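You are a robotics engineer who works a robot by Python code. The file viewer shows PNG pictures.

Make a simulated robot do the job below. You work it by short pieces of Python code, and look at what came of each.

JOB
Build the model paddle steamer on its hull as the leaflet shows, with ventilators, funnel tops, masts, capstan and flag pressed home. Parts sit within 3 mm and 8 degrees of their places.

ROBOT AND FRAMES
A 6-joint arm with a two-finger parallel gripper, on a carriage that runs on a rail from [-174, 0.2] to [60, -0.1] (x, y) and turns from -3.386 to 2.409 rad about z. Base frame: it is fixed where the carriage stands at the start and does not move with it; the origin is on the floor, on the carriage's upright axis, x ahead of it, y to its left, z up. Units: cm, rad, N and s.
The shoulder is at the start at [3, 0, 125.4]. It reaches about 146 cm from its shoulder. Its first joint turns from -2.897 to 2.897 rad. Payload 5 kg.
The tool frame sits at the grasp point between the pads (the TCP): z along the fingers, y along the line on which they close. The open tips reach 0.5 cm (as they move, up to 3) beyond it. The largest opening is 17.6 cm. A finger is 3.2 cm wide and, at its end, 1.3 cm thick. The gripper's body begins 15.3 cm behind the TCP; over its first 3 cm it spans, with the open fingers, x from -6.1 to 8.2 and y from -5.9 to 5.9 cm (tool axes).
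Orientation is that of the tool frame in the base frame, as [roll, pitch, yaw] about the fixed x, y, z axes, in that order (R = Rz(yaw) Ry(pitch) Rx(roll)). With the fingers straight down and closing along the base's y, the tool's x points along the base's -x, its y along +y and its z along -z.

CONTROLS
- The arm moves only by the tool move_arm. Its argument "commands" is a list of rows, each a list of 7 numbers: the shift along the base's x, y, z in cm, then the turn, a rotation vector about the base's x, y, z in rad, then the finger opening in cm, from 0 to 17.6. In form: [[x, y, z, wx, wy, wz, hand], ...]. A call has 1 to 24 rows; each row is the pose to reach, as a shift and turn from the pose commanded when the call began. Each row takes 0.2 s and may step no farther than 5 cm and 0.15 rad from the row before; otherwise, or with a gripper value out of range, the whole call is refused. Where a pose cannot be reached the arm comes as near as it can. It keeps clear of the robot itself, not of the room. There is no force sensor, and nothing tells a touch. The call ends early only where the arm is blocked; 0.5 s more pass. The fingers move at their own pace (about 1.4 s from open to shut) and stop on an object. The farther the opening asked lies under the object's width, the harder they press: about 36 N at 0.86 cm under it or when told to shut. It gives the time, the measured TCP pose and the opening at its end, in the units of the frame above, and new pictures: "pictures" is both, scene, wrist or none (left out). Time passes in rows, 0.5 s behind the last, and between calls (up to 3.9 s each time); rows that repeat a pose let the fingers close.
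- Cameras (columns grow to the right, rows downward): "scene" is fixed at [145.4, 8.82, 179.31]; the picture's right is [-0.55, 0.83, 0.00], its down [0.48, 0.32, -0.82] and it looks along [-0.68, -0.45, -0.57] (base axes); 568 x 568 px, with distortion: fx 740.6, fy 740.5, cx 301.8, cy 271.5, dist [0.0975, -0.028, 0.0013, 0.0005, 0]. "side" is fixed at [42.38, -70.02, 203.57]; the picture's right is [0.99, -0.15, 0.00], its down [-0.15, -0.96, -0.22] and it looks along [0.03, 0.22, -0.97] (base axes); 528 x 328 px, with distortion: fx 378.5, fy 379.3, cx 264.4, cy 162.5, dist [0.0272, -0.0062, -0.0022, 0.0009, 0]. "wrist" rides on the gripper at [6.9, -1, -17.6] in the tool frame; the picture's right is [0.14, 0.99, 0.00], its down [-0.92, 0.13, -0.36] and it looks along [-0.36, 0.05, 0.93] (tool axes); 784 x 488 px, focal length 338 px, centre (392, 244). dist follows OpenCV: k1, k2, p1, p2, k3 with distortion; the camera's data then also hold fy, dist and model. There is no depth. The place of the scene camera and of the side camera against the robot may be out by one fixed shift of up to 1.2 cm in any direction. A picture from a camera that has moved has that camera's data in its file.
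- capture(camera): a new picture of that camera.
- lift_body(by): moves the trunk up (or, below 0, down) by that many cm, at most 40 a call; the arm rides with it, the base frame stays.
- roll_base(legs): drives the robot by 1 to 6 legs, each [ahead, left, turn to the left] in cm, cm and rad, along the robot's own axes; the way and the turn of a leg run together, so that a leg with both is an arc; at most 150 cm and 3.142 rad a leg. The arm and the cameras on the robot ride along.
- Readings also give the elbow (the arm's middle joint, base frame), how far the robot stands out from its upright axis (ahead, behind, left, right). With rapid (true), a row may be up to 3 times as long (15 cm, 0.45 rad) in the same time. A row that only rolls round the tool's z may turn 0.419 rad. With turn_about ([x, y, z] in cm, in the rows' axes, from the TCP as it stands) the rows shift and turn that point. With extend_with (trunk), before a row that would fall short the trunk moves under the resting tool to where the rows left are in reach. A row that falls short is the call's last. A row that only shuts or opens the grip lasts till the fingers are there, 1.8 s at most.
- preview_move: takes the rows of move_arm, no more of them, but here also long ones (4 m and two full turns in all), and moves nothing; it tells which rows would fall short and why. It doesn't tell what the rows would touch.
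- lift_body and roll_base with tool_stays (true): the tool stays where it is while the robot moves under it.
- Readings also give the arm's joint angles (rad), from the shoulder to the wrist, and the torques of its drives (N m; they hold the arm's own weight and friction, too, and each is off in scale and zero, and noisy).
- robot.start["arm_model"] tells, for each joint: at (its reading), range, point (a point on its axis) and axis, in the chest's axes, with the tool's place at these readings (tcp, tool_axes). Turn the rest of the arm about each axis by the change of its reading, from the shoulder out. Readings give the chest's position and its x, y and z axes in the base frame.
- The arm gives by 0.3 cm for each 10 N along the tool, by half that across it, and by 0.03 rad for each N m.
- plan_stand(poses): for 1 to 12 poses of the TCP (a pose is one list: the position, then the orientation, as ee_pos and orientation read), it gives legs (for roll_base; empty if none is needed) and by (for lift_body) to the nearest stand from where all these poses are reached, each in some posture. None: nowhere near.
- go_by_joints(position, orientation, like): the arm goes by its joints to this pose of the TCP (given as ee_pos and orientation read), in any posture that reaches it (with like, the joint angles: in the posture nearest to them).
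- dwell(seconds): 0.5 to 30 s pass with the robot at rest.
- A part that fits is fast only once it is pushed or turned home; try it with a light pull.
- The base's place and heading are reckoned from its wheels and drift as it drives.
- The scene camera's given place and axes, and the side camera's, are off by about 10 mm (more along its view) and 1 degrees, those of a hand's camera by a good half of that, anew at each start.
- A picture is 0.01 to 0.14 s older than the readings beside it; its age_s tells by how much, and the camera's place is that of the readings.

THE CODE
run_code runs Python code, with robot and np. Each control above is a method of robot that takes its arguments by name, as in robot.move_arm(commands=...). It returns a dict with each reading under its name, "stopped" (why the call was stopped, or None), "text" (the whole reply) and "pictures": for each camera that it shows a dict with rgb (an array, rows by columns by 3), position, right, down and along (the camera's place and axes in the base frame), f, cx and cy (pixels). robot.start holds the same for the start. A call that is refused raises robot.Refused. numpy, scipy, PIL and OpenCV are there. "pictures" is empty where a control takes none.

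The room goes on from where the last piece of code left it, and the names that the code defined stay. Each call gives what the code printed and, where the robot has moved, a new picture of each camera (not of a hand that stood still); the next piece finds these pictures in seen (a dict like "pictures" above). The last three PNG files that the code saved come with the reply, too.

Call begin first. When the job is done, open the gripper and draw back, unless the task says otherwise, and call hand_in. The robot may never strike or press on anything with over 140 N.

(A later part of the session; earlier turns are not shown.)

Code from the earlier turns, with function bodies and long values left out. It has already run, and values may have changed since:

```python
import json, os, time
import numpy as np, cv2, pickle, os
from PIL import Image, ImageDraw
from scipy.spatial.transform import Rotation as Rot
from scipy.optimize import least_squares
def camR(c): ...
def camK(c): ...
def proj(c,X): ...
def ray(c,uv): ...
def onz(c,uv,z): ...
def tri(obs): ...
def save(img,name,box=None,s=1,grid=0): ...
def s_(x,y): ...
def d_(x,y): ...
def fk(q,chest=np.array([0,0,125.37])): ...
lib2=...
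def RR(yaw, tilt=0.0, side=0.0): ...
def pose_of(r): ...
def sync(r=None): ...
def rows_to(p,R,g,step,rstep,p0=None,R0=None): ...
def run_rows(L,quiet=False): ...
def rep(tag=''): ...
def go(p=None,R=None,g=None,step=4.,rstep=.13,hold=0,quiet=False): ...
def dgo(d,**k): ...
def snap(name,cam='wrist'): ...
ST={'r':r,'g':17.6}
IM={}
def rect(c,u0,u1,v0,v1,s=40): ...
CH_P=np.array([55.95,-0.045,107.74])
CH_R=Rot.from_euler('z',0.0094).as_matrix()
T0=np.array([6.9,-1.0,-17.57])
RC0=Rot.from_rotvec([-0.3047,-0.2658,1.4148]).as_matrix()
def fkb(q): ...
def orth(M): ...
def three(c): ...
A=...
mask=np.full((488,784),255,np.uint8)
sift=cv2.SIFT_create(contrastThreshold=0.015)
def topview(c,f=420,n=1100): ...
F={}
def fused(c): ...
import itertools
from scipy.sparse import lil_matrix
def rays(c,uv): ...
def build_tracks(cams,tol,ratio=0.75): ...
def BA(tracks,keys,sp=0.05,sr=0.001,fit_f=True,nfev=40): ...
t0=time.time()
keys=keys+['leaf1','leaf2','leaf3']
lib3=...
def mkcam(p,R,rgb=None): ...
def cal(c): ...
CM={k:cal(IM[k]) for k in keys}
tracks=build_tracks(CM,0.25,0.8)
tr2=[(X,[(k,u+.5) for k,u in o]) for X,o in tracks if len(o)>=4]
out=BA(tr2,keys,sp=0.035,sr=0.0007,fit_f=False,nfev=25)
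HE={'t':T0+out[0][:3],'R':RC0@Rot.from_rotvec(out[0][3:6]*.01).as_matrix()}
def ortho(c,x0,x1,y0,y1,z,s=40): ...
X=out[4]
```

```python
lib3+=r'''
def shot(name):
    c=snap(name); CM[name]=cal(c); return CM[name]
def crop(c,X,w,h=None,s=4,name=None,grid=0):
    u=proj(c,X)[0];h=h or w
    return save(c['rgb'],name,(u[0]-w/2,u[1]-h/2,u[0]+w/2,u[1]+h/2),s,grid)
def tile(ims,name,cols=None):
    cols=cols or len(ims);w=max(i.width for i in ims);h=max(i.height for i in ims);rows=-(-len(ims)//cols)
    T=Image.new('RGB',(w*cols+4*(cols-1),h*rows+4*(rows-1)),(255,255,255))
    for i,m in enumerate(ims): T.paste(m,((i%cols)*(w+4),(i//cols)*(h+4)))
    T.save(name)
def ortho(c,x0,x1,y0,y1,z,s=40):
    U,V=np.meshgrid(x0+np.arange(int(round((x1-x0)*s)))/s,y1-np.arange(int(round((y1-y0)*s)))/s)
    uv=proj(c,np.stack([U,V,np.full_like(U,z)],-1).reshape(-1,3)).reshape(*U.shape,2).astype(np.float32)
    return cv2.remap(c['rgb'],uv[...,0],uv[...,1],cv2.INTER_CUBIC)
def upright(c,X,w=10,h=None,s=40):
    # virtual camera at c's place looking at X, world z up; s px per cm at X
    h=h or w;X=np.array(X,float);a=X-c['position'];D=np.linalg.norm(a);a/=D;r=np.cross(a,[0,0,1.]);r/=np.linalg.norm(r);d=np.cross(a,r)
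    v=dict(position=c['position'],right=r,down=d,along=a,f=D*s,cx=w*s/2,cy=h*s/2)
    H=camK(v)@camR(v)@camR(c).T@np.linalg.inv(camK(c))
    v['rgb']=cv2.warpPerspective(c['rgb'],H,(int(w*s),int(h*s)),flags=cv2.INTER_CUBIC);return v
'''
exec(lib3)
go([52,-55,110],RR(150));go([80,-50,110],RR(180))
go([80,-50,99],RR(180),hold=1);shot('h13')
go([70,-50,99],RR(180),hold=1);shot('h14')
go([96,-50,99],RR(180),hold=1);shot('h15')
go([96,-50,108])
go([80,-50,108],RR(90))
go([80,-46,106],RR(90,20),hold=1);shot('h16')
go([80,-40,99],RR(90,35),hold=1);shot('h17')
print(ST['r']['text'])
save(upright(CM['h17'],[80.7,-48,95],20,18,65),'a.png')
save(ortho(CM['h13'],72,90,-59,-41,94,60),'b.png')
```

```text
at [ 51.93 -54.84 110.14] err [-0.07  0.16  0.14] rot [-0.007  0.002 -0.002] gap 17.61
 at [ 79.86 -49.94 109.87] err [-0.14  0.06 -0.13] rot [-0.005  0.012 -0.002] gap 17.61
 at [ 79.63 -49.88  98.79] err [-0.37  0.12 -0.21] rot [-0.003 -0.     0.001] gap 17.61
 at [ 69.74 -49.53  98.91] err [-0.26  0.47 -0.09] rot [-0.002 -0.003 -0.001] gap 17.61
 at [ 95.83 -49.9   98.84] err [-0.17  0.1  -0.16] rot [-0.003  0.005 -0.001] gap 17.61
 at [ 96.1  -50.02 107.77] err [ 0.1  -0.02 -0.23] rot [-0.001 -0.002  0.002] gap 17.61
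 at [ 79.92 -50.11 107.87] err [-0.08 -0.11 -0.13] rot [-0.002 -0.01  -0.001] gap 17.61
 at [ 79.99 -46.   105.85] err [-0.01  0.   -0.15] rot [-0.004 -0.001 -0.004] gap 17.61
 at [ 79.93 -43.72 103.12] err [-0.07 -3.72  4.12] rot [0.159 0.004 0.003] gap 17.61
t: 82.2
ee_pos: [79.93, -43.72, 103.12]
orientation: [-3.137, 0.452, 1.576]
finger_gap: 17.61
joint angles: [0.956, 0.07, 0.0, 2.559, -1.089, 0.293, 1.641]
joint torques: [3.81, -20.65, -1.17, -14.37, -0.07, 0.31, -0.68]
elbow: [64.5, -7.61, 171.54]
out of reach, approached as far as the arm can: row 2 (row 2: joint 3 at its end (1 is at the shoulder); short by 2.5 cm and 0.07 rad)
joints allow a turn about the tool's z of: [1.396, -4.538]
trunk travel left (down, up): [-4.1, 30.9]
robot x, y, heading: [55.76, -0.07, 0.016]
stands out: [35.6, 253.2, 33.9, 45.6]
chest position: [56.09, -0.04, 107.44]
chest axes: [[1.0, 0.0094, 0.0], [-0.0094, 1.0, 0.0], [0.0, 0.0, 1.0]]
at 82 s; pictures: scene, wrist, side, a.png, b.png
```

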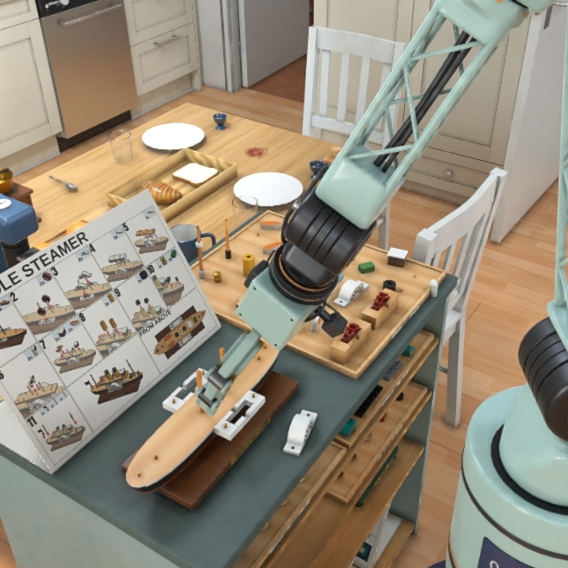

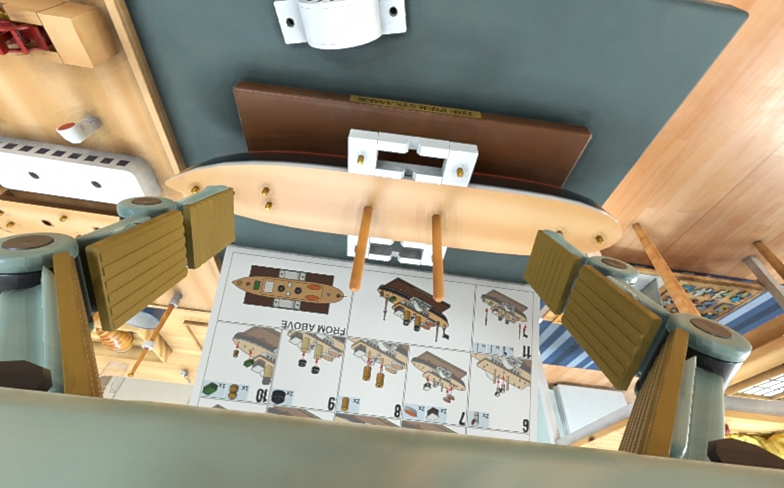

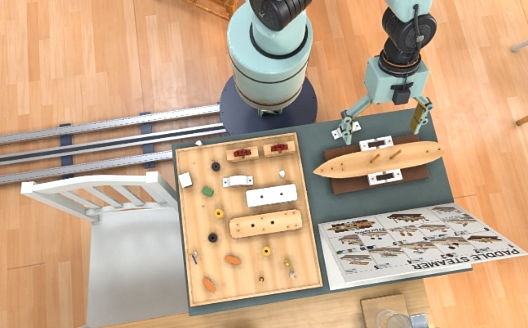

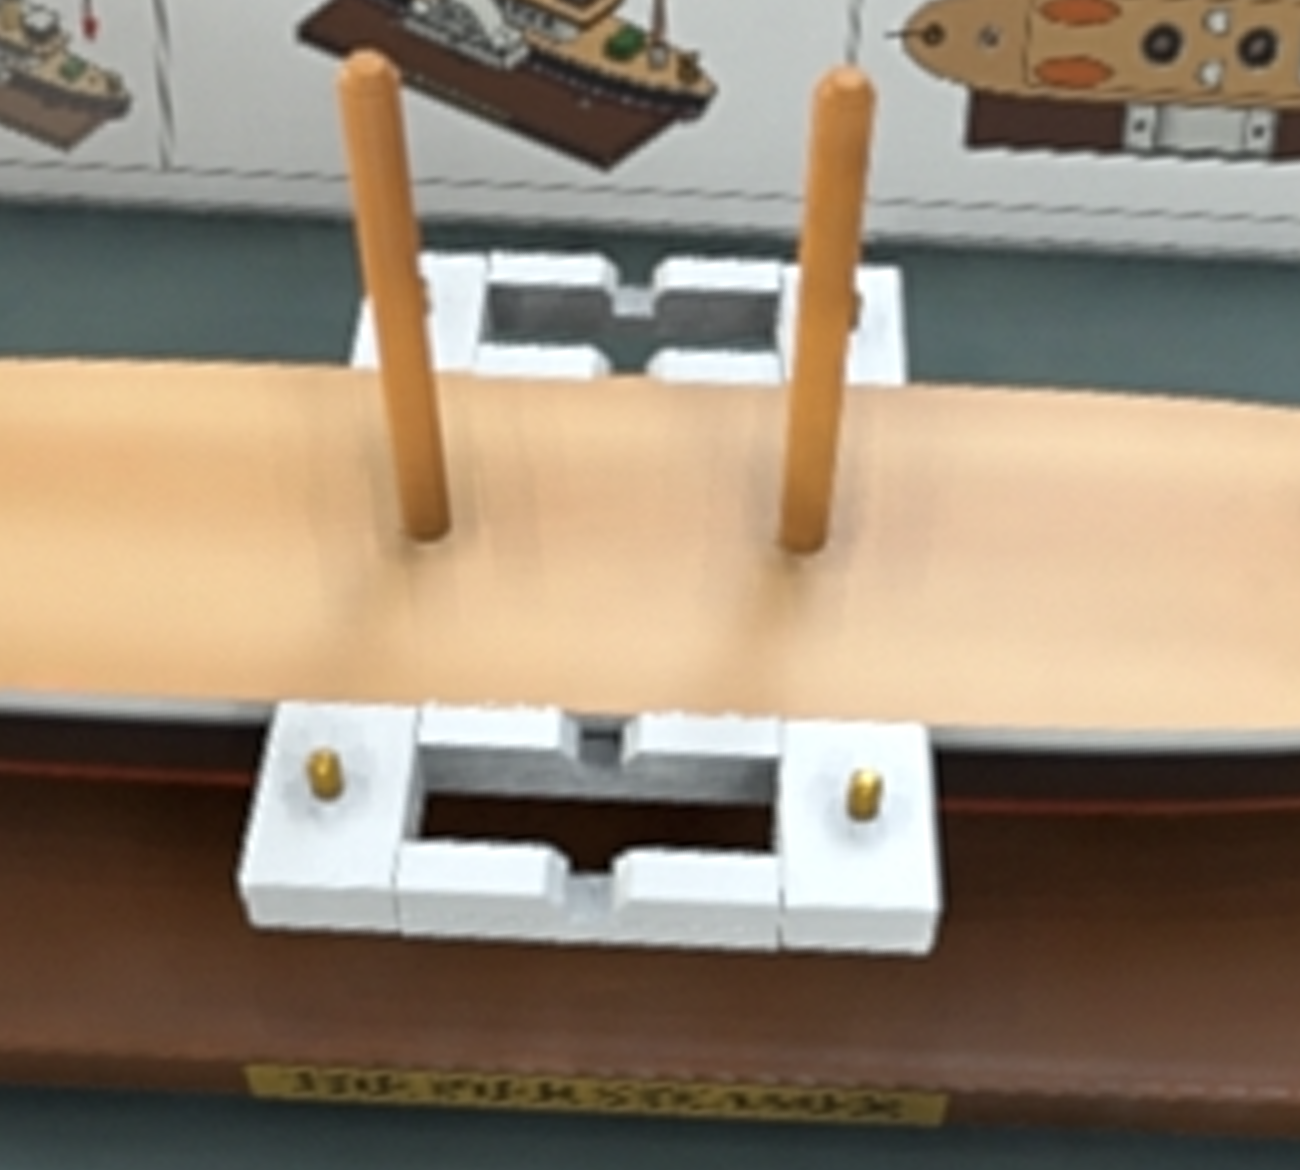

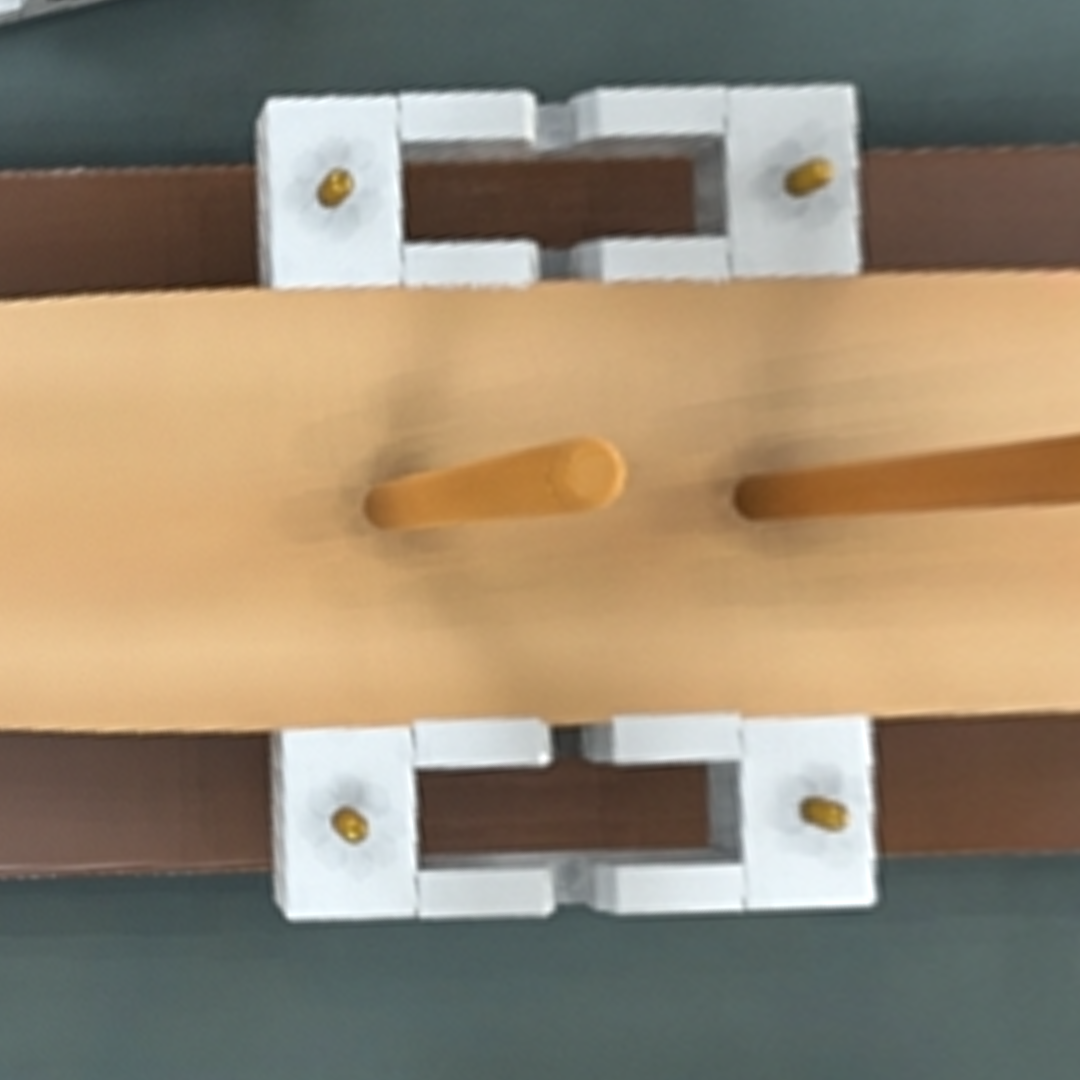

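```python
lib2=lib2.replace("if r['stopped']:","if r['stopped'] or 'out of reach' in r['text']:").replace("c['gap']=rr['finger_gap'];","c['gap']=rr['finger_gap']; c['chp']=np.array(rr['chest position']); c['chR']=np.array(rr['chest axes']).T;")
exec(lib2)
lib3=lib3.replace("p3,R3=fkb(c['q'])","p3,R3=fkb(c['q'])\n    if 'chp' in c:\n        pf,Rf=fk(c['q'],np.zeros(3)); p3=c['chR']@pf+c['chp']; R3=orth(c['chR'])@Rf")
exec(lib3)
sync(); dgo([0,-2,5]); 
IM['h17']['chp']=np.array([56.09,-0.04,107.44]);IM['h17']['chR']=CH_R;CM['h17']=cal(IM['h17'])
lib4=r'''
from scipy.ndimage import map_coordinates,gaussian_filter1d
def pj(c,X):
    Y=(np.atleast_2d(X)-c['position'])@camR(c).T; return Y[:,:2]/Y[:,2:]*c['f']+[c['cx'],c['cy']]
def circ(x,y,z,r,n=36):
    a=np.arange(n)*2*np.pi/n; return np.c_[x+r*np.cos(a),y+r*np.sin(a),np.full(n,z)]
def cyl(x,y,z0,z1,r,r1=None): return np.r_[circ(x,y,z0,r),circ(x,y,z1,r if r1 is None else r1)]
def rectp(x0,x1,y0,y1,z): return np.array([[x0,y0,z],[x1,y0,z],[x1,y1,z],[x0,y1,z]],float)
def rrect(x0,x1,y0,y1,z,r): return np.vstack([circ(a,b,z,r) for a in (x0+r,x1-r) for b in (y0+r,y1-r)])
def place(P,o,th,rx=0,ry=0): return np.asarray(P)@(Rot.from_euler('xyz',[rx,ry,th],degrees=True).as_matrix()).T+np.array(o)
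def outline(c,P,ds=1.5):
    u=pj(c,P);hi=cv2.convexHull(u.astype(np.float32),returnPoints=False).ravel();h=u[hi];H3=P[hi]
    if len(h)<2: return np.zeros((0,2)),np.zeros((0,2)),np.zeros((0,3))
    e=np.roll(h,-1,0)-h;L=np.linalg.norm(e,axis=1)+1e-9;cum=np.r_[0,np.cumsum(L)]
    if cum[-1]>6000: return np.zeros((0,2)),np.zeros((0,2)),np.zeros((0,3))
    s=np.arange(ds/2,cum[-1],ds);i=np.clip(np.searchsorted(cum,s)-1,0,len(h)-1);t=(s-cum[i])/L[i]
    pts=h[i]+e[i]*t[:,None];n=np.c_[e[i,1],-e[i,0]]/L[i,None]
    if len(h)>2 and ((pts-h.mean(0))*n).sum()<0: n=-n
    return pts,n,H3[i]+(np.roll(H3,-1,0)[i]-H3[i])*t[:,None]
def edges(c,P,search,filt=None,minG=6,chan=None):
    pts,n,X=outline(c,P)
    ok=(pts[:,0]>5)&(pts[:,0]<778)&(pts[:,1]>5)&(pts[:,1]<385+pts[:,0]*0.09)
    m=c.get('mask',mask if c.get('gap',17.6)>17 else None)
    if m is not None and ok.any(): ok[ok]=m[pts[ok,1].astype(int),pts[ok,0].astype(int)]>0
    if filt is not None and len(pts): ok&=filt(X,c)
    pts,n=pts[ok],n[ok]
    if not len(pts): return pts,n,np.zeros(0)
    t=np.arange(-search-1,search+1.01,.25);tg=np.c_[-n[:,1],n[:,0]]
    if 'fl' not in c: c['fl']=cv2.GaussianBlur(c['rgb'].astype(np.float32),(0,0),.5)
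    pr=0
    for o in (-.7,0,.7):
        S=pts[:,None]+n[:,None]*t[None,:,None]+tg[:,None]*o
        pr=pr+cv2.remap(c['fl'],S[...,0].astype(np.float32),S[...,1].astype(np.float32),cv2.INTER_CUBIC)/3
    g=gaussian_filter1d(pr,1.5,axis=1,order=1)*4
    g=np.linalg.norm(g,axis=2)/1.73 if chan is None else np.maximum(g@np.array(chan,float),0)
    pk=(g[:,1:-1]>=g[:,:-2])&(g[:,1:-1]>g[:,2:])&(np.abs(t[1:-1])<=search)
    sc=np.where(pk,g[:,1:-1]*np.exp(-(t[1:-1]/search)**2*.8),0);j=sc.argmax(1)+1;a=np.arange(len(j))
    gm=np.where(sc.max(1)>0,g[a,j],0);den=g[a,j-1]-2*g[a,j]+g[a,j+1];off=np.clip(.5*(g[a,j-1]-g[a,j+1])/np.where(den<0,den,-1e9),-1,1)
    ok=gm>minG
    return (pts+n*(t[j]+off*.25)[:,None])[ok],n[ok],np.minimum(gm[ok]/25,1)
def shift_cam(c,d):
    v=dict(c);v['position']=c['position']+d[:3];R=Rot.from_rotvec(d[3:]*.01).as_matrix()
    for k in ('right','down','along'): v[k]=R@c[k]
    if 'p' in c: v['R']=R@c['R'];v['p']=v['position']-v['R']@HE['t']
    return v
def fit(model,x0,sig,cams,searches=(4,2.5,1.5,1.2),posevar=None,verbose=True):
    x0=np.array(x0,float);sig=np.array(sig,float);nx=len(x0);nc=len(cams)
    z=np.r_[x0,np.zeros(6*nc if posevar else 0)];z0=z.copy()
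    sg=np.r_[sig,np.tile([posevar]*3+[posevar*2]*3,nc) if posevar else []]
    def cs(z): return [shift_cam(c,z[nx+6*i:nx+6*i+6]) for i,c in enumerate(cams)] if posevar else cams
    def sh(x): return [s if isinstance(s,tuple) else (s,{}) for s in model(x)]
    for c in cams:
        if 'fl' not in c: c['fl']=cv2.GaussianBlur(c['rgb'].astype(np.float32),(0,0),.5)
    for s in searches:
        M=sh(z[:nx]);E=[[edges(c,P,s,**o) for P,o in M] for c in cs(z)]
        def one(c,M,Ec): return np.concatenate([np.zeros(0)]+[((n@pj(c,P).T).max(1)-(n*u).sum(1)) for (P,o),(u,n,w) in zip(M,Ec) if len(u)])
        def raw(z):
            M=sh(z[:nx]); return np.concatenate([one(c,M,Ec) for c,Ec in zip(cs(z),E)])
        W=np.concatenate([w for Ec in E for u,n,w in Ec]);cnt=np.r_[0,np.cumsum([sum(len(w) for u,n,w in Ec) for Ec in E])]
        for it in range(5):
            r=raw(z)
            if it in (0,2):
                J=np.zeros((len(r),len(z)))
                for j in range(nx):
                    d=np.zeros(len(z));d[j]=1e-4;J[:,j]=(raw(z+d)-r)/1e-4
                if posevar:
                    M=sh(z[:nx])
                    for i,c in enumerate(cams):
                        for j in range(6):
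                            d=z[nx+6*i:nx+6*i+6].copy();d[j]+=1e-4;J[cnt[i]:cnt[i+1],nx+6*i+j]=(one(shift_cam(c,d),M,E[i])-r[cnt[i]:cnt[i+1]])/1e-4
            k=max(.4,s*.35);w=W/(1+(r/k)**2)/.6**2
            H=J.T@(J*w[:,None])+np.diag(1/sg**2);z=z-np.linalg.solve(H,J.T@(w*r)+(z-z0)/sg**2)
    sd=np.sqrt(np.diag(np.linalg.inv(H)))[:nx]
    if verbose: print('fit',z[:nx],'\n sd',sd,'n',len(r),'med',round(float(np.median(np.abs(r))),2) if len(r) else None)
    fit.cams=cs(z);fit.d=z[nx:].reshape(-1,6);fit.sd=sd
    return z[:nx]
def over(c,shapes,X=None,w=None,h=None,s=5,name=None,col=(0,255,0),ds=1.0):
    shapes=[q if isinstance(q,tuple) else (q,{}) for q in shapes]
    if X is None:
        u=np.vstack([pj(c,P) for P,o in shapes]);box=np.r_[u.min(0)-12,u.max(0)+12]
    else:
        u=pj(c,np.array(X,float))[0];h=h or w;box=np.array([u[0]-w/2,u[1]-h/2,u[0]+w/2,u[1]+h/2])
    box=np.round(box).astype(int);im=save(c['rgb'],None,box,s);d=ImageDraw.Draw(im)
    for P,o in shapes:
        pts,n,X3=outline(c,P,ds)
        if o.get('filt') is not None and len(pts): pts=pts[o['filt'](X3,c)]
        for q in (pts+.5-box[:2])*s: d.rectangle([q[0]-.6,q[1]-.6,q[0]+.4,q[1]+.4],fill=o.get('col',col))
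    if name: im.save(name)
    return im
'''
exec(lib4)
def pin(x,y,z,h,r,tip=.15): return np.r_[cyl(x,y,z,z+h-tip,r),circ(x,y,z+h,r*.5)]
def hullm(x):
    ox,oy,oz,th,L,y0,y1,xp,yp,hp,rp,xr,hr,rr,wl,wy0,wy1=x
    S=[]
    for sg in (1,-1):
        S.append((place(np.r_[rectp(-L,L,sg*y0,sg*y1,0),rectp(-L,L,sg*y0,sg*y1,-1.2)],[ox,oy,oz],th),{'filt':lambda X,c:(X[:,2]>oz-.05)&(np.abs(X[:,0]-ox)>1)}))
        for sx in (1,-1): S.append((place(pin(sx*xp,sg*yp,0,hp,rp),[ox,oy,oz],th),{'chan':[0,0,1]}))
        S.append((place(pin(sg*xr,0,0,hr,rr,.3),[ox,oy,oz],th),{'chan':None}))
    return S
hc=[CM[k] for k in ['h1','h4','h7','h8','h9','h10','h13','h14','h16','h17','h12','h6']]
xh=fit(hullm,[81.45,-50.35,94,1.3,4.9,3.7,6.9,3.9,5.3,.8,.25,3.1,8.5,.4,0,0,0],[.3,.3,.5,1]+[.3]*13,hc,posevar=.03)
tile([over(CM['h13'],hullm(xh),[81.4,-50.3,95],260,230,3),over(CM['h17'],hullm(xh),[81.4,-50.3,96],200,230,3)],'a.png')
```

```text
at [ 79.91 -45.71 108.2 ] err [-0.02  0.01  0.08] rot [ 0.005 -0.001  0.   ] gap 17.61
fit [ 81.395 -50.071  94.158   1.315   4.89    3.789   6.776   3.898   5.291   0.685   0.239   3.087   8.77    0.386   0.      0.      0.   ] 
 sd [0.011 0.011 0.029 0.026 0.006 0.009 0.01  0.008 0.014 0.035 0.007 0.004 0.021 0.003 0.3   0.3   0.3  ] n 2225 med 0.14
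at 83 s; pictures: scene, wrist, side, a.png
```

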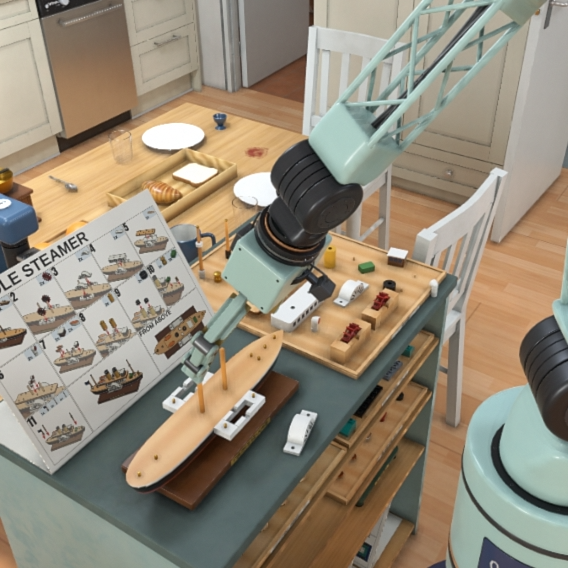

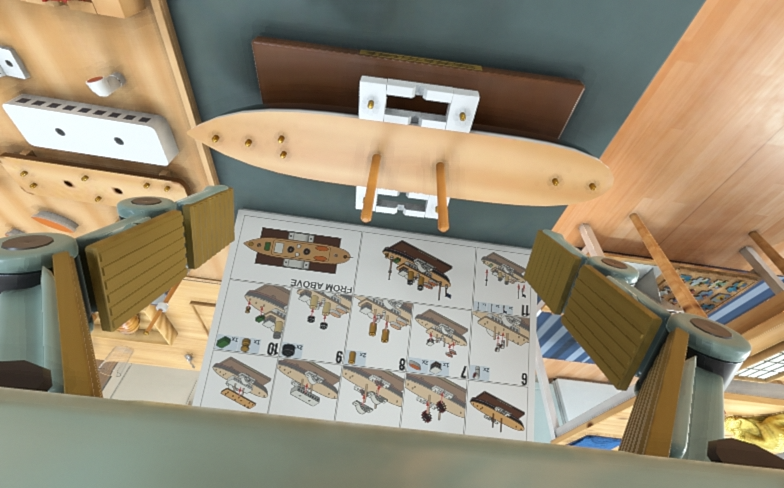

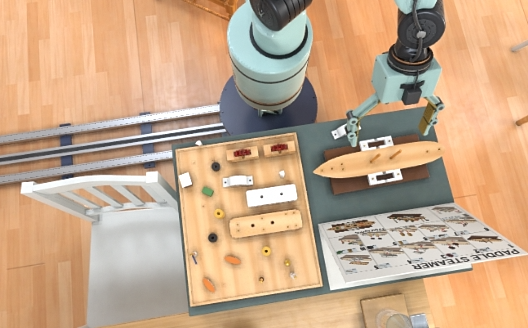

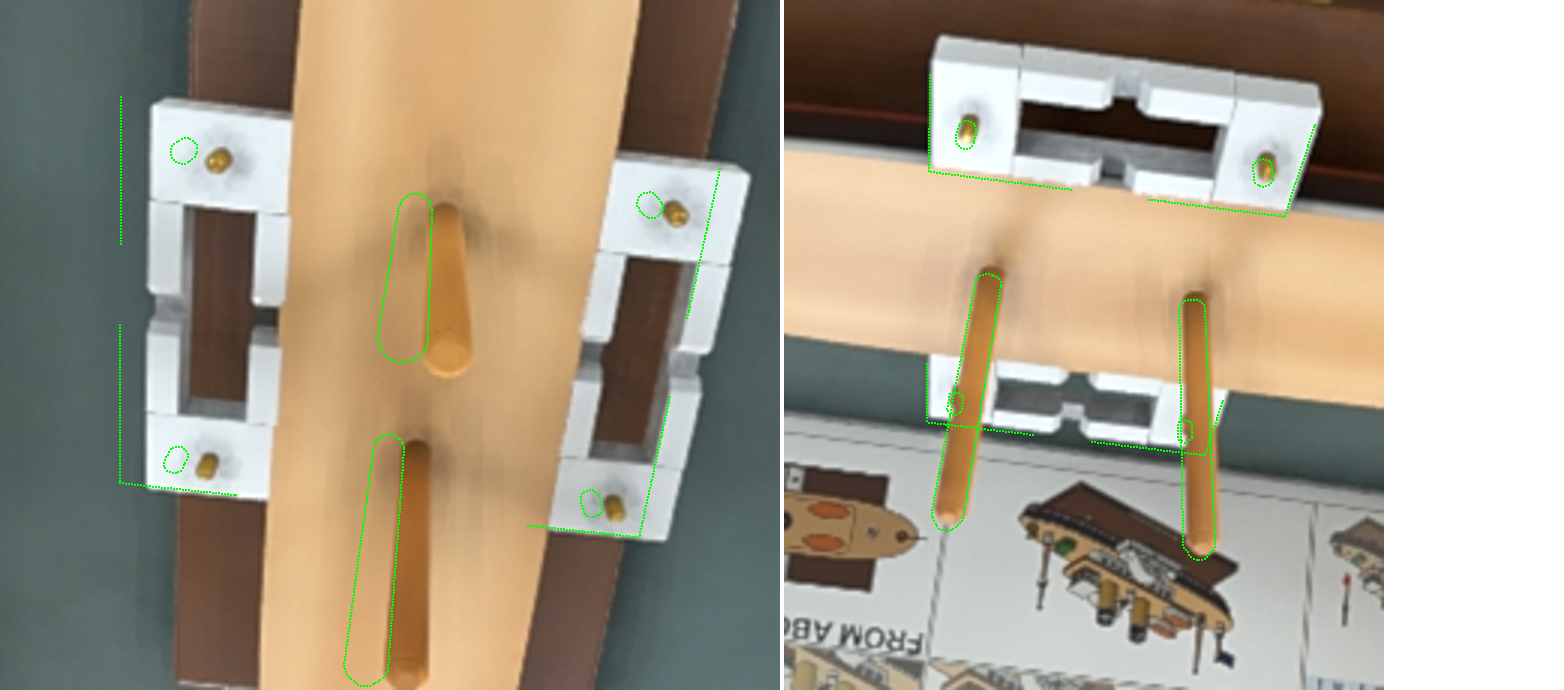

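```python
xh=fit(hullm,[81.4,-49.38,94,1.3,4.9,3.7,6.85,3.9,5.3,.8,.25,3.1,8.6,.4,0,0,0],[.3,.3,.5,1]+[.3]*13,hc,posevar=.03)
print(fit.d)
tile([over(c,hullm(xh),[81.4,-49.4,95],230,200,2) for c in hc[3:12]],'a.png',3)
```

```text
fit [ 81.354 -49.349  94.519   1.311   4.818   3.59    6.719   3.805   5.108   0.768   0.219   3.002   8.669   0.379   0.      0.      0.   ] 
 sd [0.01  0.009 0.028 0.017 0.005 0.005 0.006 0.004 0.005 0.017 0.003 0.003 0.015 0.002 0.3   0.3   0.3  ] n 4516 med 0.12
[[ 0.002  0.01  -0.003  0.008  0.022  0.008]
 [-0.005  0.011 -0.    -0.     0.009  0.011]
 [ 0.004  0.012  0.001  0.025  0.019  0.003]
 [ 0.     0.012 -0.024  0.003  0.001 -0.004]
 [ 0.016  0.01   0.01   0.005 -0.009 -0.002]
 [-0.     0.004  0.002  0.02  -0.001 -0.001]
 [ 0.02   0.026  0.023  0.037 -0.036 -0.005]
 [-0.013 -0.021  0.002  0.01  -0.033  0.016]
 [ 0.01   0.    -0.033  0.009  0.025  0.019]
 [-0.031 -0.027  0.01  -0.038  0.055 -0.038]
 [-0.002 -0.019 -0.003 -0.019  0.007 -0.009]
 [ 0.002 -0.014  0.014 -0.017  0.028 -0.027]]
at 83 s; pictures: a.png
```

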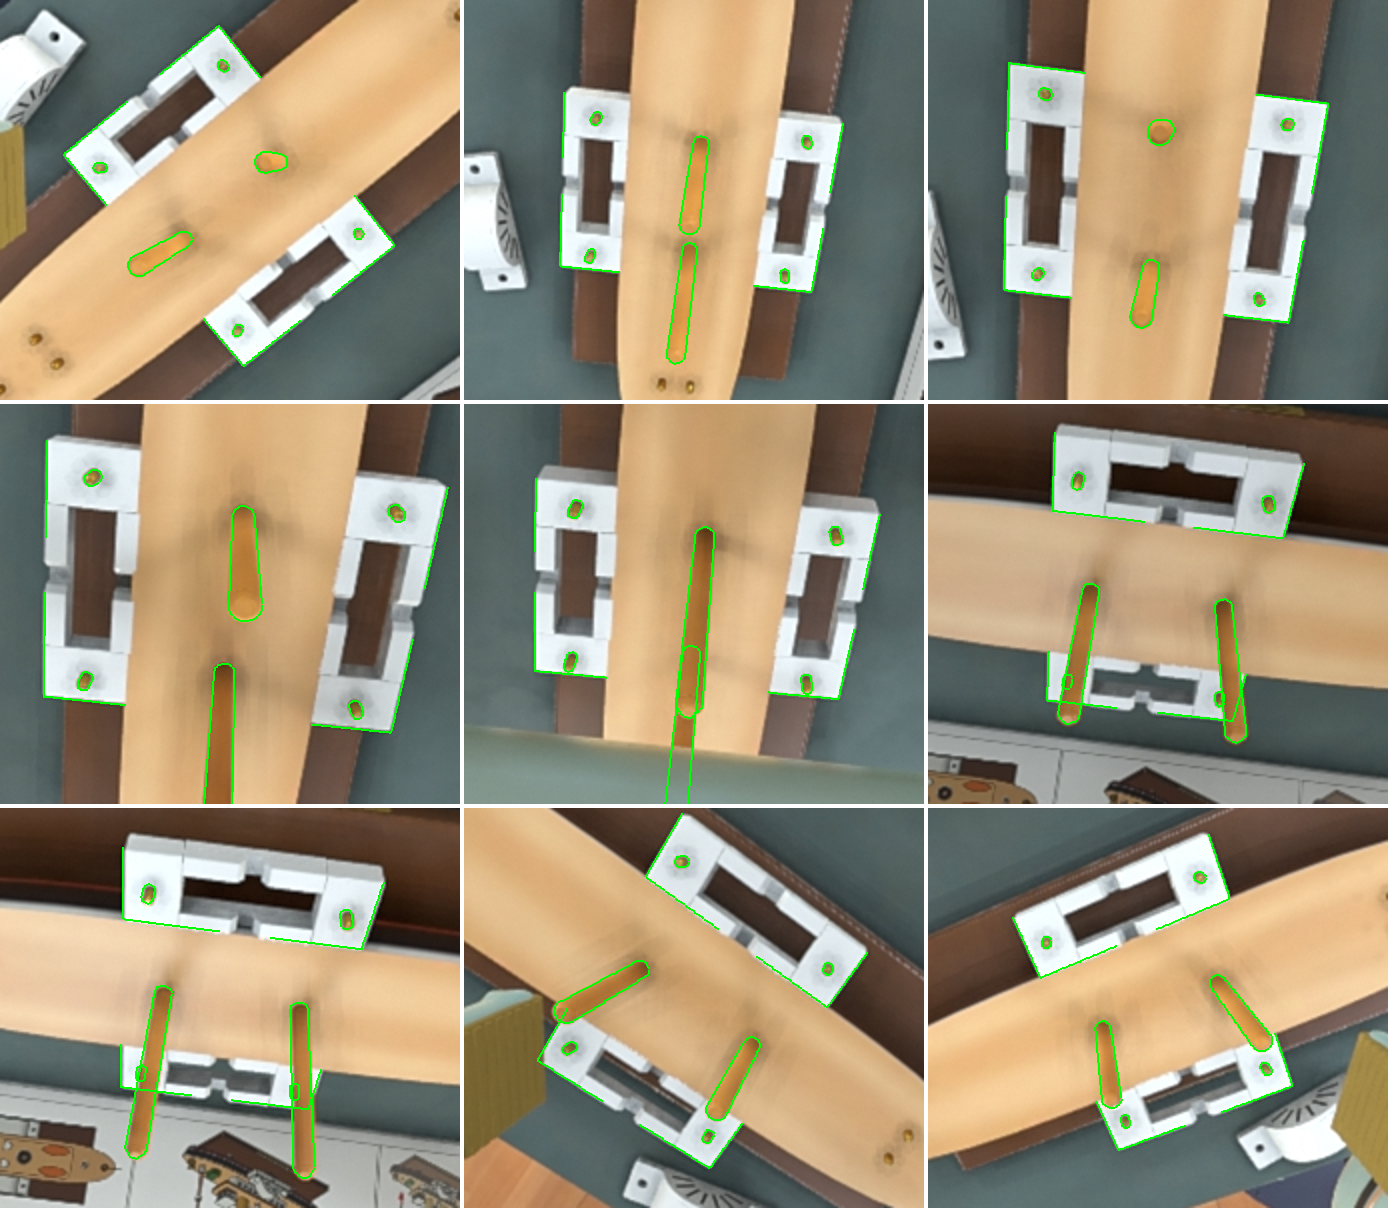

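```python
HO=xh[:3].copy();HT=xh[3]
def H(x,y,z=0): return place([x,y,z],HO,HT)
def pinsm(x):
    return [(place(pin(x[2*i],x[2*i+1],x[12],x[13],x[14]),HO,HT),{'chan':[.5,.5,.7]}) for i in range(6)]
xp=fit(pinsm,[-18,0,-15,0,-11.8,.8,-11.8,-.8,14.1,0,17.8,0,0,.8,.22],[.4]*12+[.1,.1,.05],[CM[k] for k in ['h0','h1','h2','h3','h5','h7','h9','h11','h14','h15','h16','t7','t8']],searches=(5,4,2.5,1.5,1.2))
tile([over(CM['h14'],pinsm(xp),H(-15,0),200,200,3),over(CM['h15'],pinsm(xp),H(16,0),200,200,3)],'a.png')
go([84,-39,109],RR(180))
for g in [17.6,14,10,7,5,3,2,1,0]:
    go(g=g,hold=2,quiet=True); c=shot('g%g'%g); print(g,c['gap'])
tile([save(CM['g%g'%g],None,(140,100,640,430),1) for g in [14,7,5,3,1,0]],'b.png',3)
```

```text
fit [-17.807  -0.011 -14.804  -0.016 -11.708   0.79  -11.702  -0.812  13.996   0.001  17.599   0.003   0.083   0.649   0.24 ] 
 sd [0.007 0.006 0.007 0.006 0.008 0.006 0.008 0.007 0.009 0.007 0.01  0.007 0.011 0.017 0.003] n 806 med 0.13
 at [ 84.16 -38.94 109.04] err [0.16 0.06 0.04] rot [-0.005  0.    -0.002] gap 17.61
17.6 17.61
14 13.98
10 10.0
7 6.97
5 4.99
3 2.98
2 2.0
1 0.94
0 0.02
at 96 s; pictures: scene, wrist, side, a.png, b.png
```

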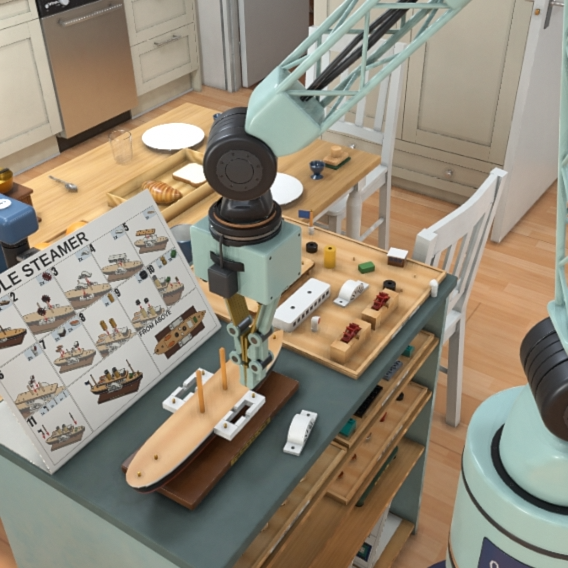

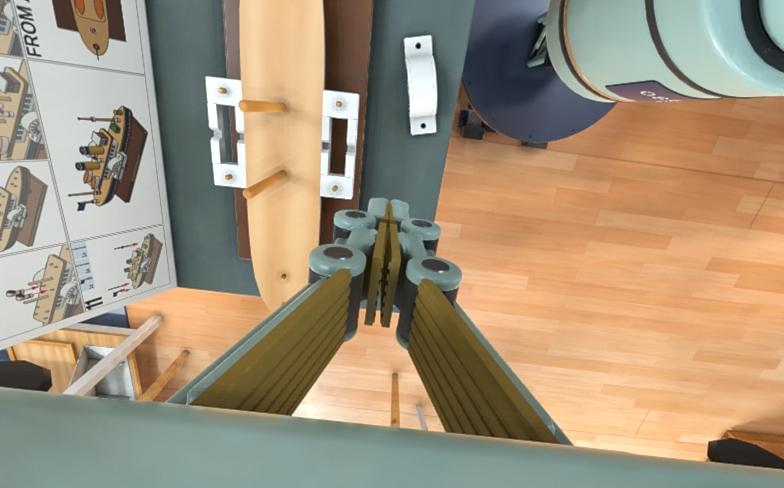

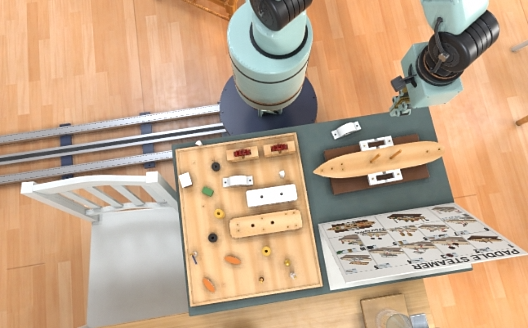

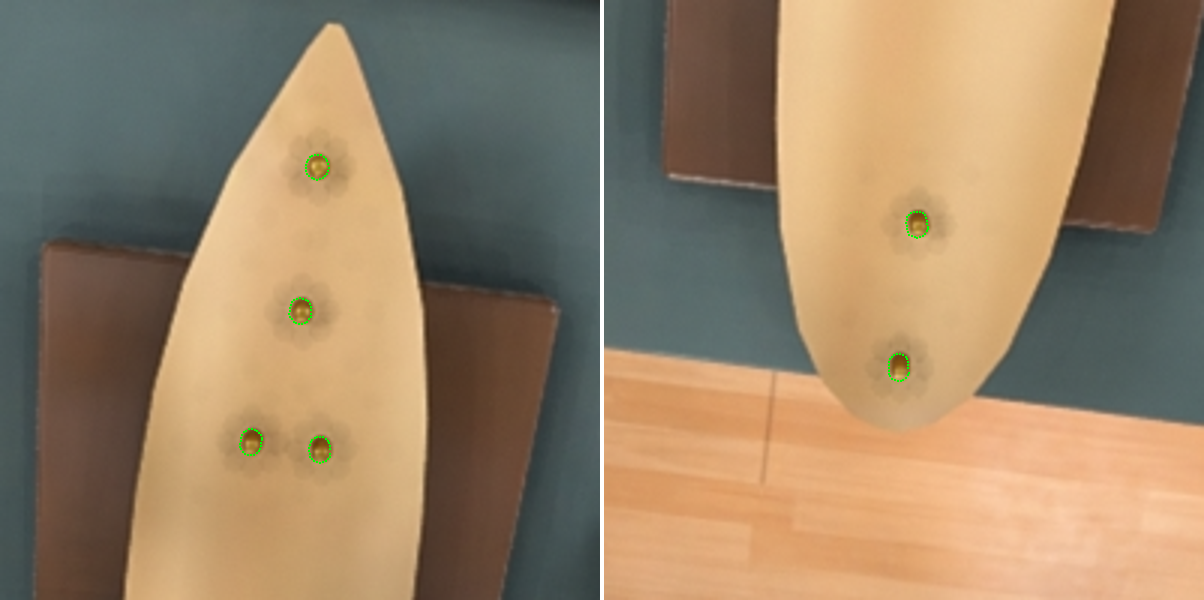

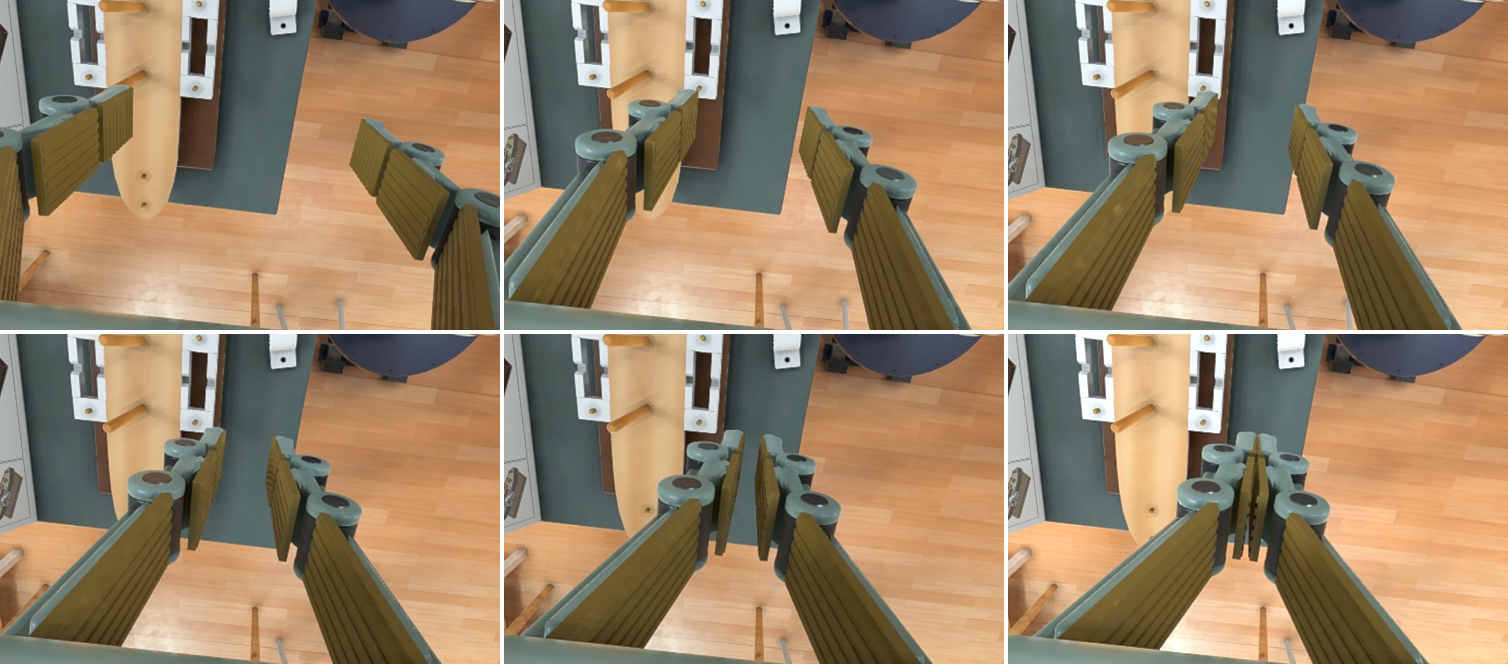

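```python
tile([save(CM['g17.6'],None,(170,175,250,280),6,10),save(CM['g17.6'],None,(515,220,595,325),6,10),save(CM['g10'],None,(260,175,340,280),6,10),save(CM['g10'],None,(445,200,525,305),6,10),save(CM['g5'],None,(300,180,380,285),6,10),save(CM['g5'],None,(410,195,490,300),6,10)],'a.png',3)
```

```text
at 96 s; pictures: a.png
```

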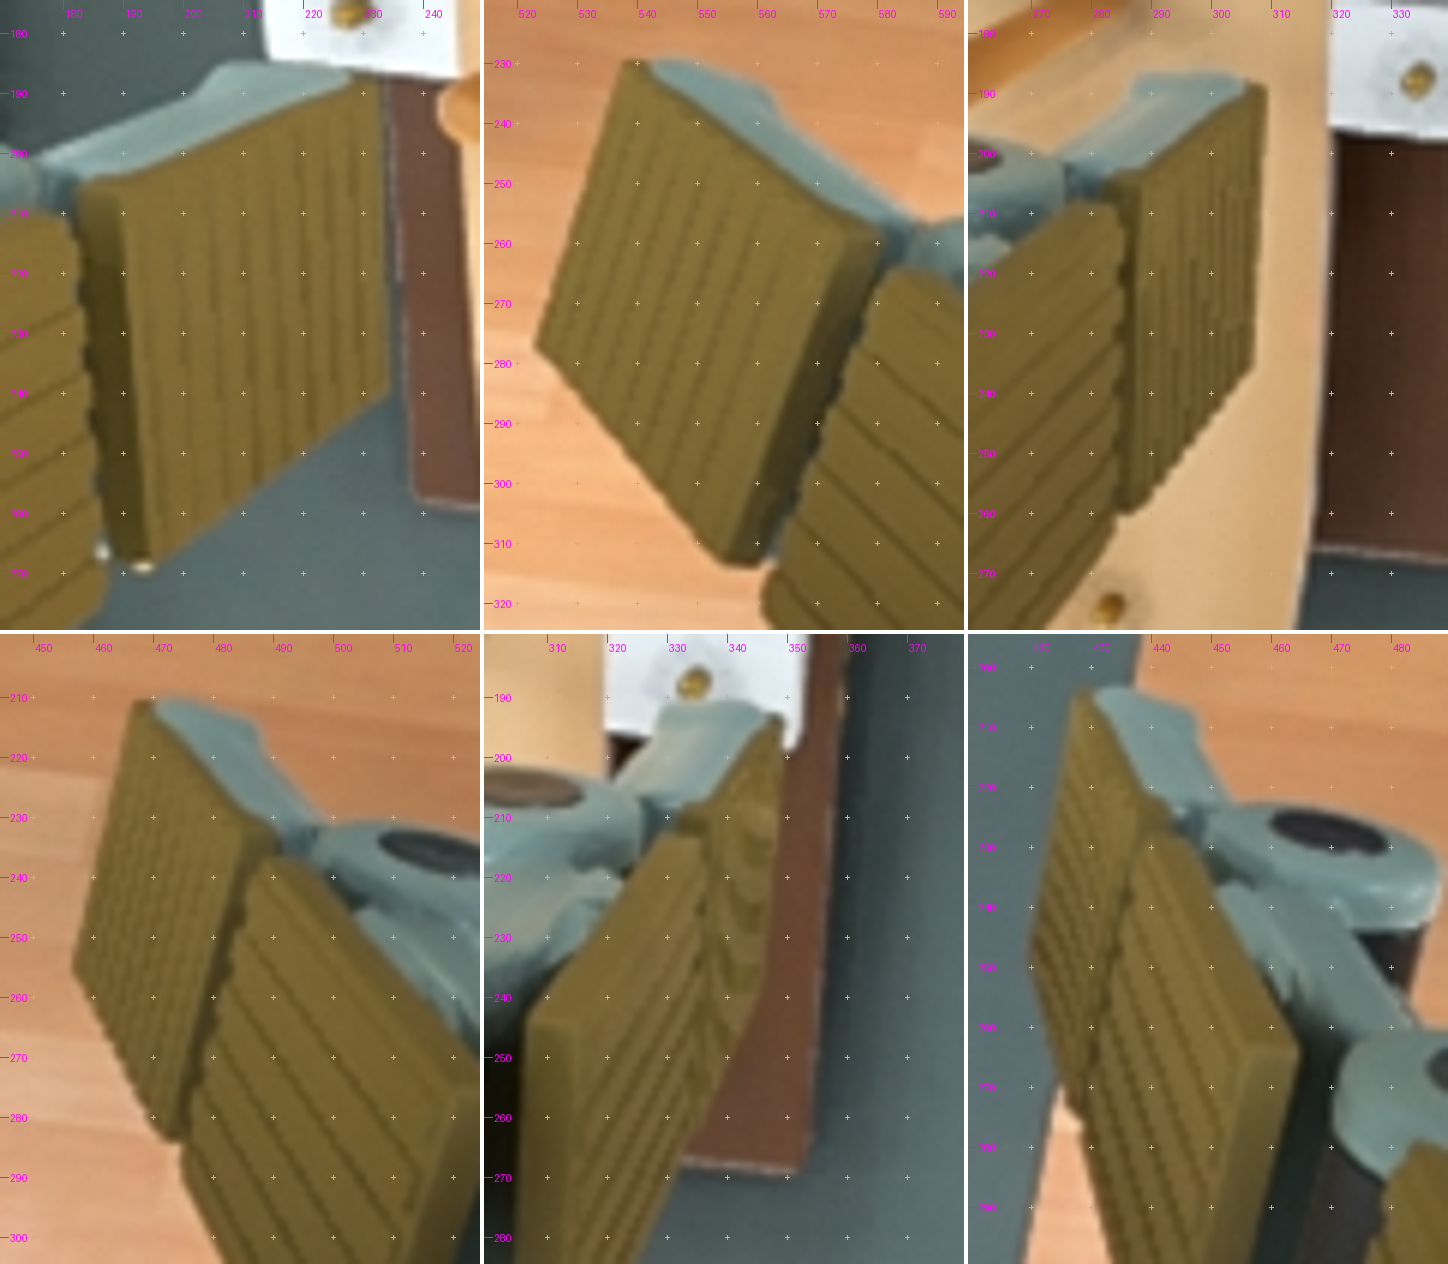

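```python
TC=mkcam(np.zeros(3),np.eye(3))
def ony(c,uv,y):
    o,d=ray(c,uv); return o+d*(y-o[1])/d[1]
def onx(c,uv,x):
    o,d=ray(c,uv); return o+d*(x-o[0])/d[0]
for g,L,Rr in [(17.61,[(233,187),(234.3,240.5),(189.5,205.5),(194.5,269)],[(537.6,229.3),(522.7,277.2),(574.5,258.5),(554.5,313.5)]),(10.0,[(309.2,188.6),(307,235.5)],[(466.8,210.5),(456.5,255.2)]),(4.99,[(349.5,193),(346,239)],[(427.2,203.5),(419.3,248)])]:
    for a,b in zip(L,Rr):
        # symmetric pair: same x,z ; y=+-g/2 + y0
        f=lambda v:np.r_[pj(TC,[v[0],v[2]-g/2,v[1]])[0]-a,pj(TC,[v[0],v[2]+g/2,v[1]])[0]-b]
        s=least_squares(f,[0,0,0]);print(g,s.x,s.fun)
def padm(g):
    return lambda x:[(np.array([[x[0]+a*x[3],x[2]+s*g/2,x[1]-dz] for a in (1,-1) for dz in (0,3.5)]),{'filt':lambda X,c:(X[:,2]>x[1]-.02)|((X[:,0]<0)&(X[:,2]>x[1]-2))}) for s in (1,-1)]
for g,z in [(17.6,.5),(14,1.9),(10,2.7),(7,2.9),(5,2.9)]:
    c=dict(TC);c['rgb']=CM['g%g'%g]['rgb'];c['mask']=None
    fit(padm(IM['g%g'%g]['gap']),[0,z,0,1.45],[.2,.5,.2,.2],[c])
```

```text
17.61 [ 1.604  0.356 -0.029] [-0.051  0.375  0.053 -0.391]
17.61 [-1.585  0.319 -0.03 ] [ 0.031 -0.241 -0.032  0.251]
17.61 [ 1.672 -3.958 -0.05 ] [-0.117  0.883  0.124 -0.932]
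17.61 [-1.397 -3.976 -0.035] [ 0.015 -0.124 -0.016  0.13 ]
10.0 [ 1.619  2.386 -0.036] [-0.015  0.105  0.015 -0.108]
10.0 [-1.525  2.424 -0.03 ] [-0.008  0.059  0.008 -0.06 ]
4.99 [ 1.632  2.681 -0.061] [ 0.014 -0.1   -0.014  0.101]
4.99 [-1.558  2.864 -0.017] [ 0.04  -0.303 -0.04   0.306]
fit [-0.014  0.33  -0.029  1.505] 
 sd [0.123 0.012 0.005 0.113] n 94 med 0.13
fit [-0.022  1.598 -0.035  1.456] 
 sd [0.025 0.014 0.004 0.025] n 86 med 0.06
fit [-0.012  2.442 -0.033  1.462] 
 sd [0.142 0.022 0.005 0.142] n 78 med 0.1
fit [ 0.006  2.68  -0.024  1.444] 
 sd [0.142 0.034 0.005 0.142] n 74 med 0.08
fit [ 0.006  2.775 -0.022  1.444] 
 sd [0.143 0.071 0.008 0.143] n 73 med 0.15
at 96 s; pictures: none, as the robot has not moved
```

```python
for g,z in [(3,2.8),(2,2.7),(1,2.6)]:
    c=dict(TC);c['rgb']=CM['g%g'%g]['rgb'];c['mask']=None
    fit(padm(IM['g%g'%g]['gap']),[0,z,-.03,1.55],[.02,.5,.02,.02],[c])
print([onx(TC,u,1.75) for u in [(469,227),(487,236),(451,228)]])
def tipz(g): return -7.21+np.sqrt(100-(g/2-2.2)**2)
go(g=17.6)
go([70,-45,112]); go([50,-46,110],RR(180))
V=[([52,-43,101],RR(180)),([38,-43,101],RR(180,25)),([27,-42,102],RR(180,25)),([30,-44,103],RR(180)),([28,-55,104],RR(180,30)),([28,-70,104],RR(180,30)),([44,-72,107],RR(180,30)),([44,-70,107],RR(90,30)),([30,-68,104],RR(90,30)),([30,-56,104],RR(90,15)),([28,-48,104],RR(0,20)),([26,-40,104],RR(0,20)),([40,-46,104],RR(0,25)),([44,-46,104],RR(-70,20))]
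for i,(p,R) in enumerate(V):
    go(p,R,hold=1,quiet=True); shot('u%d'%i)
go([44,-50,108],RR(0))
def grid_ortho(c,x0,x1,y0,y1,z,s=40,st=2):
    im=Image.fromarray(ortho(c,x0,x1,y0,y1,z,s));d=ImageDraw.Draw(im)
    for x in np.arange(np.ceil(x0/st)*st,x1,st):
        d.text(((x-x0)*s+2,2),'%g'%x,fill=(255,0,255))
        for y in np.arange(np.ceil(y0/st)*st,y1,st):
            X,Y=(x-x0)*s,(y1-y)*s;d.line([(X-2,Y),(X+2,Y)],fill=(0,0,255));d.line([(X,Y-2),(X,Y+2)],fill=(0,0,255))
    for y in np.arange(np.ceil(y0/st)*st,y1,st): d.text((2,(y1-y)*s-5),'%g'%y,fill=(255,0,255))
    return im
grid_ortho(CM['t7'],19,61,-62,-32,91.5,34).save('a.png')
tile([save(upright(CM[k],X,w,w,450/w),None) for k,X,w in [('u1',[52,-41,92],10),('u13',[41,-41,92],10),('u12',[41,-41,92],10),('u13',[38.5,-49,90],12),('u11',[26,-35,90],6),('u0',[53,-48.5,90],6)]],'b.png',3)
```

```text
fit [ 0.006  2.735 -0.019  1.544] 
 sd [0.02  0.098 0.007 0.02 ] n 77 med 0.15
fit [ 0.005  2.776 -0.022  1.545] 
 sd [0.02  0.14  0.007 0.02 ] n 76 med 0.18
fit [-0.     1.689 -0.047  1.55 ] 
 sd [0.02  0.206 0.007 0.02 ] n 71 med 0.12
[array([ 1.75 ,  4.218, -1.613]), array([ 1.75 ,  4.886, -2.726]), array([ 1.75 ,  3.162, -2.209])]
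 at [ 84.13 -38.99 109.  ] err [0.13 0.01 0.  ] rot [-0.002 -0.001 -0.008] gap 17.54
 at [ 70.59 -45.34 111.97] err [ 0.59 -0.34 -0.03] rot [ 0.009 -0.015 -0.007] gap 17.54
 at [ 50.49 -45.87 109.78] err [ 0.49  0.13 -0.22] rot [ 0.003 -0.012 -0.007] gap 17.54
 at [ 44.07 -50.01 107.85] err [ 0.07 -0.01 -0.15] rot [-0.001  0.002 -0.002] gap 17.54
at 127 s; pictures: scene, wrist, side, a.png, b.png
```

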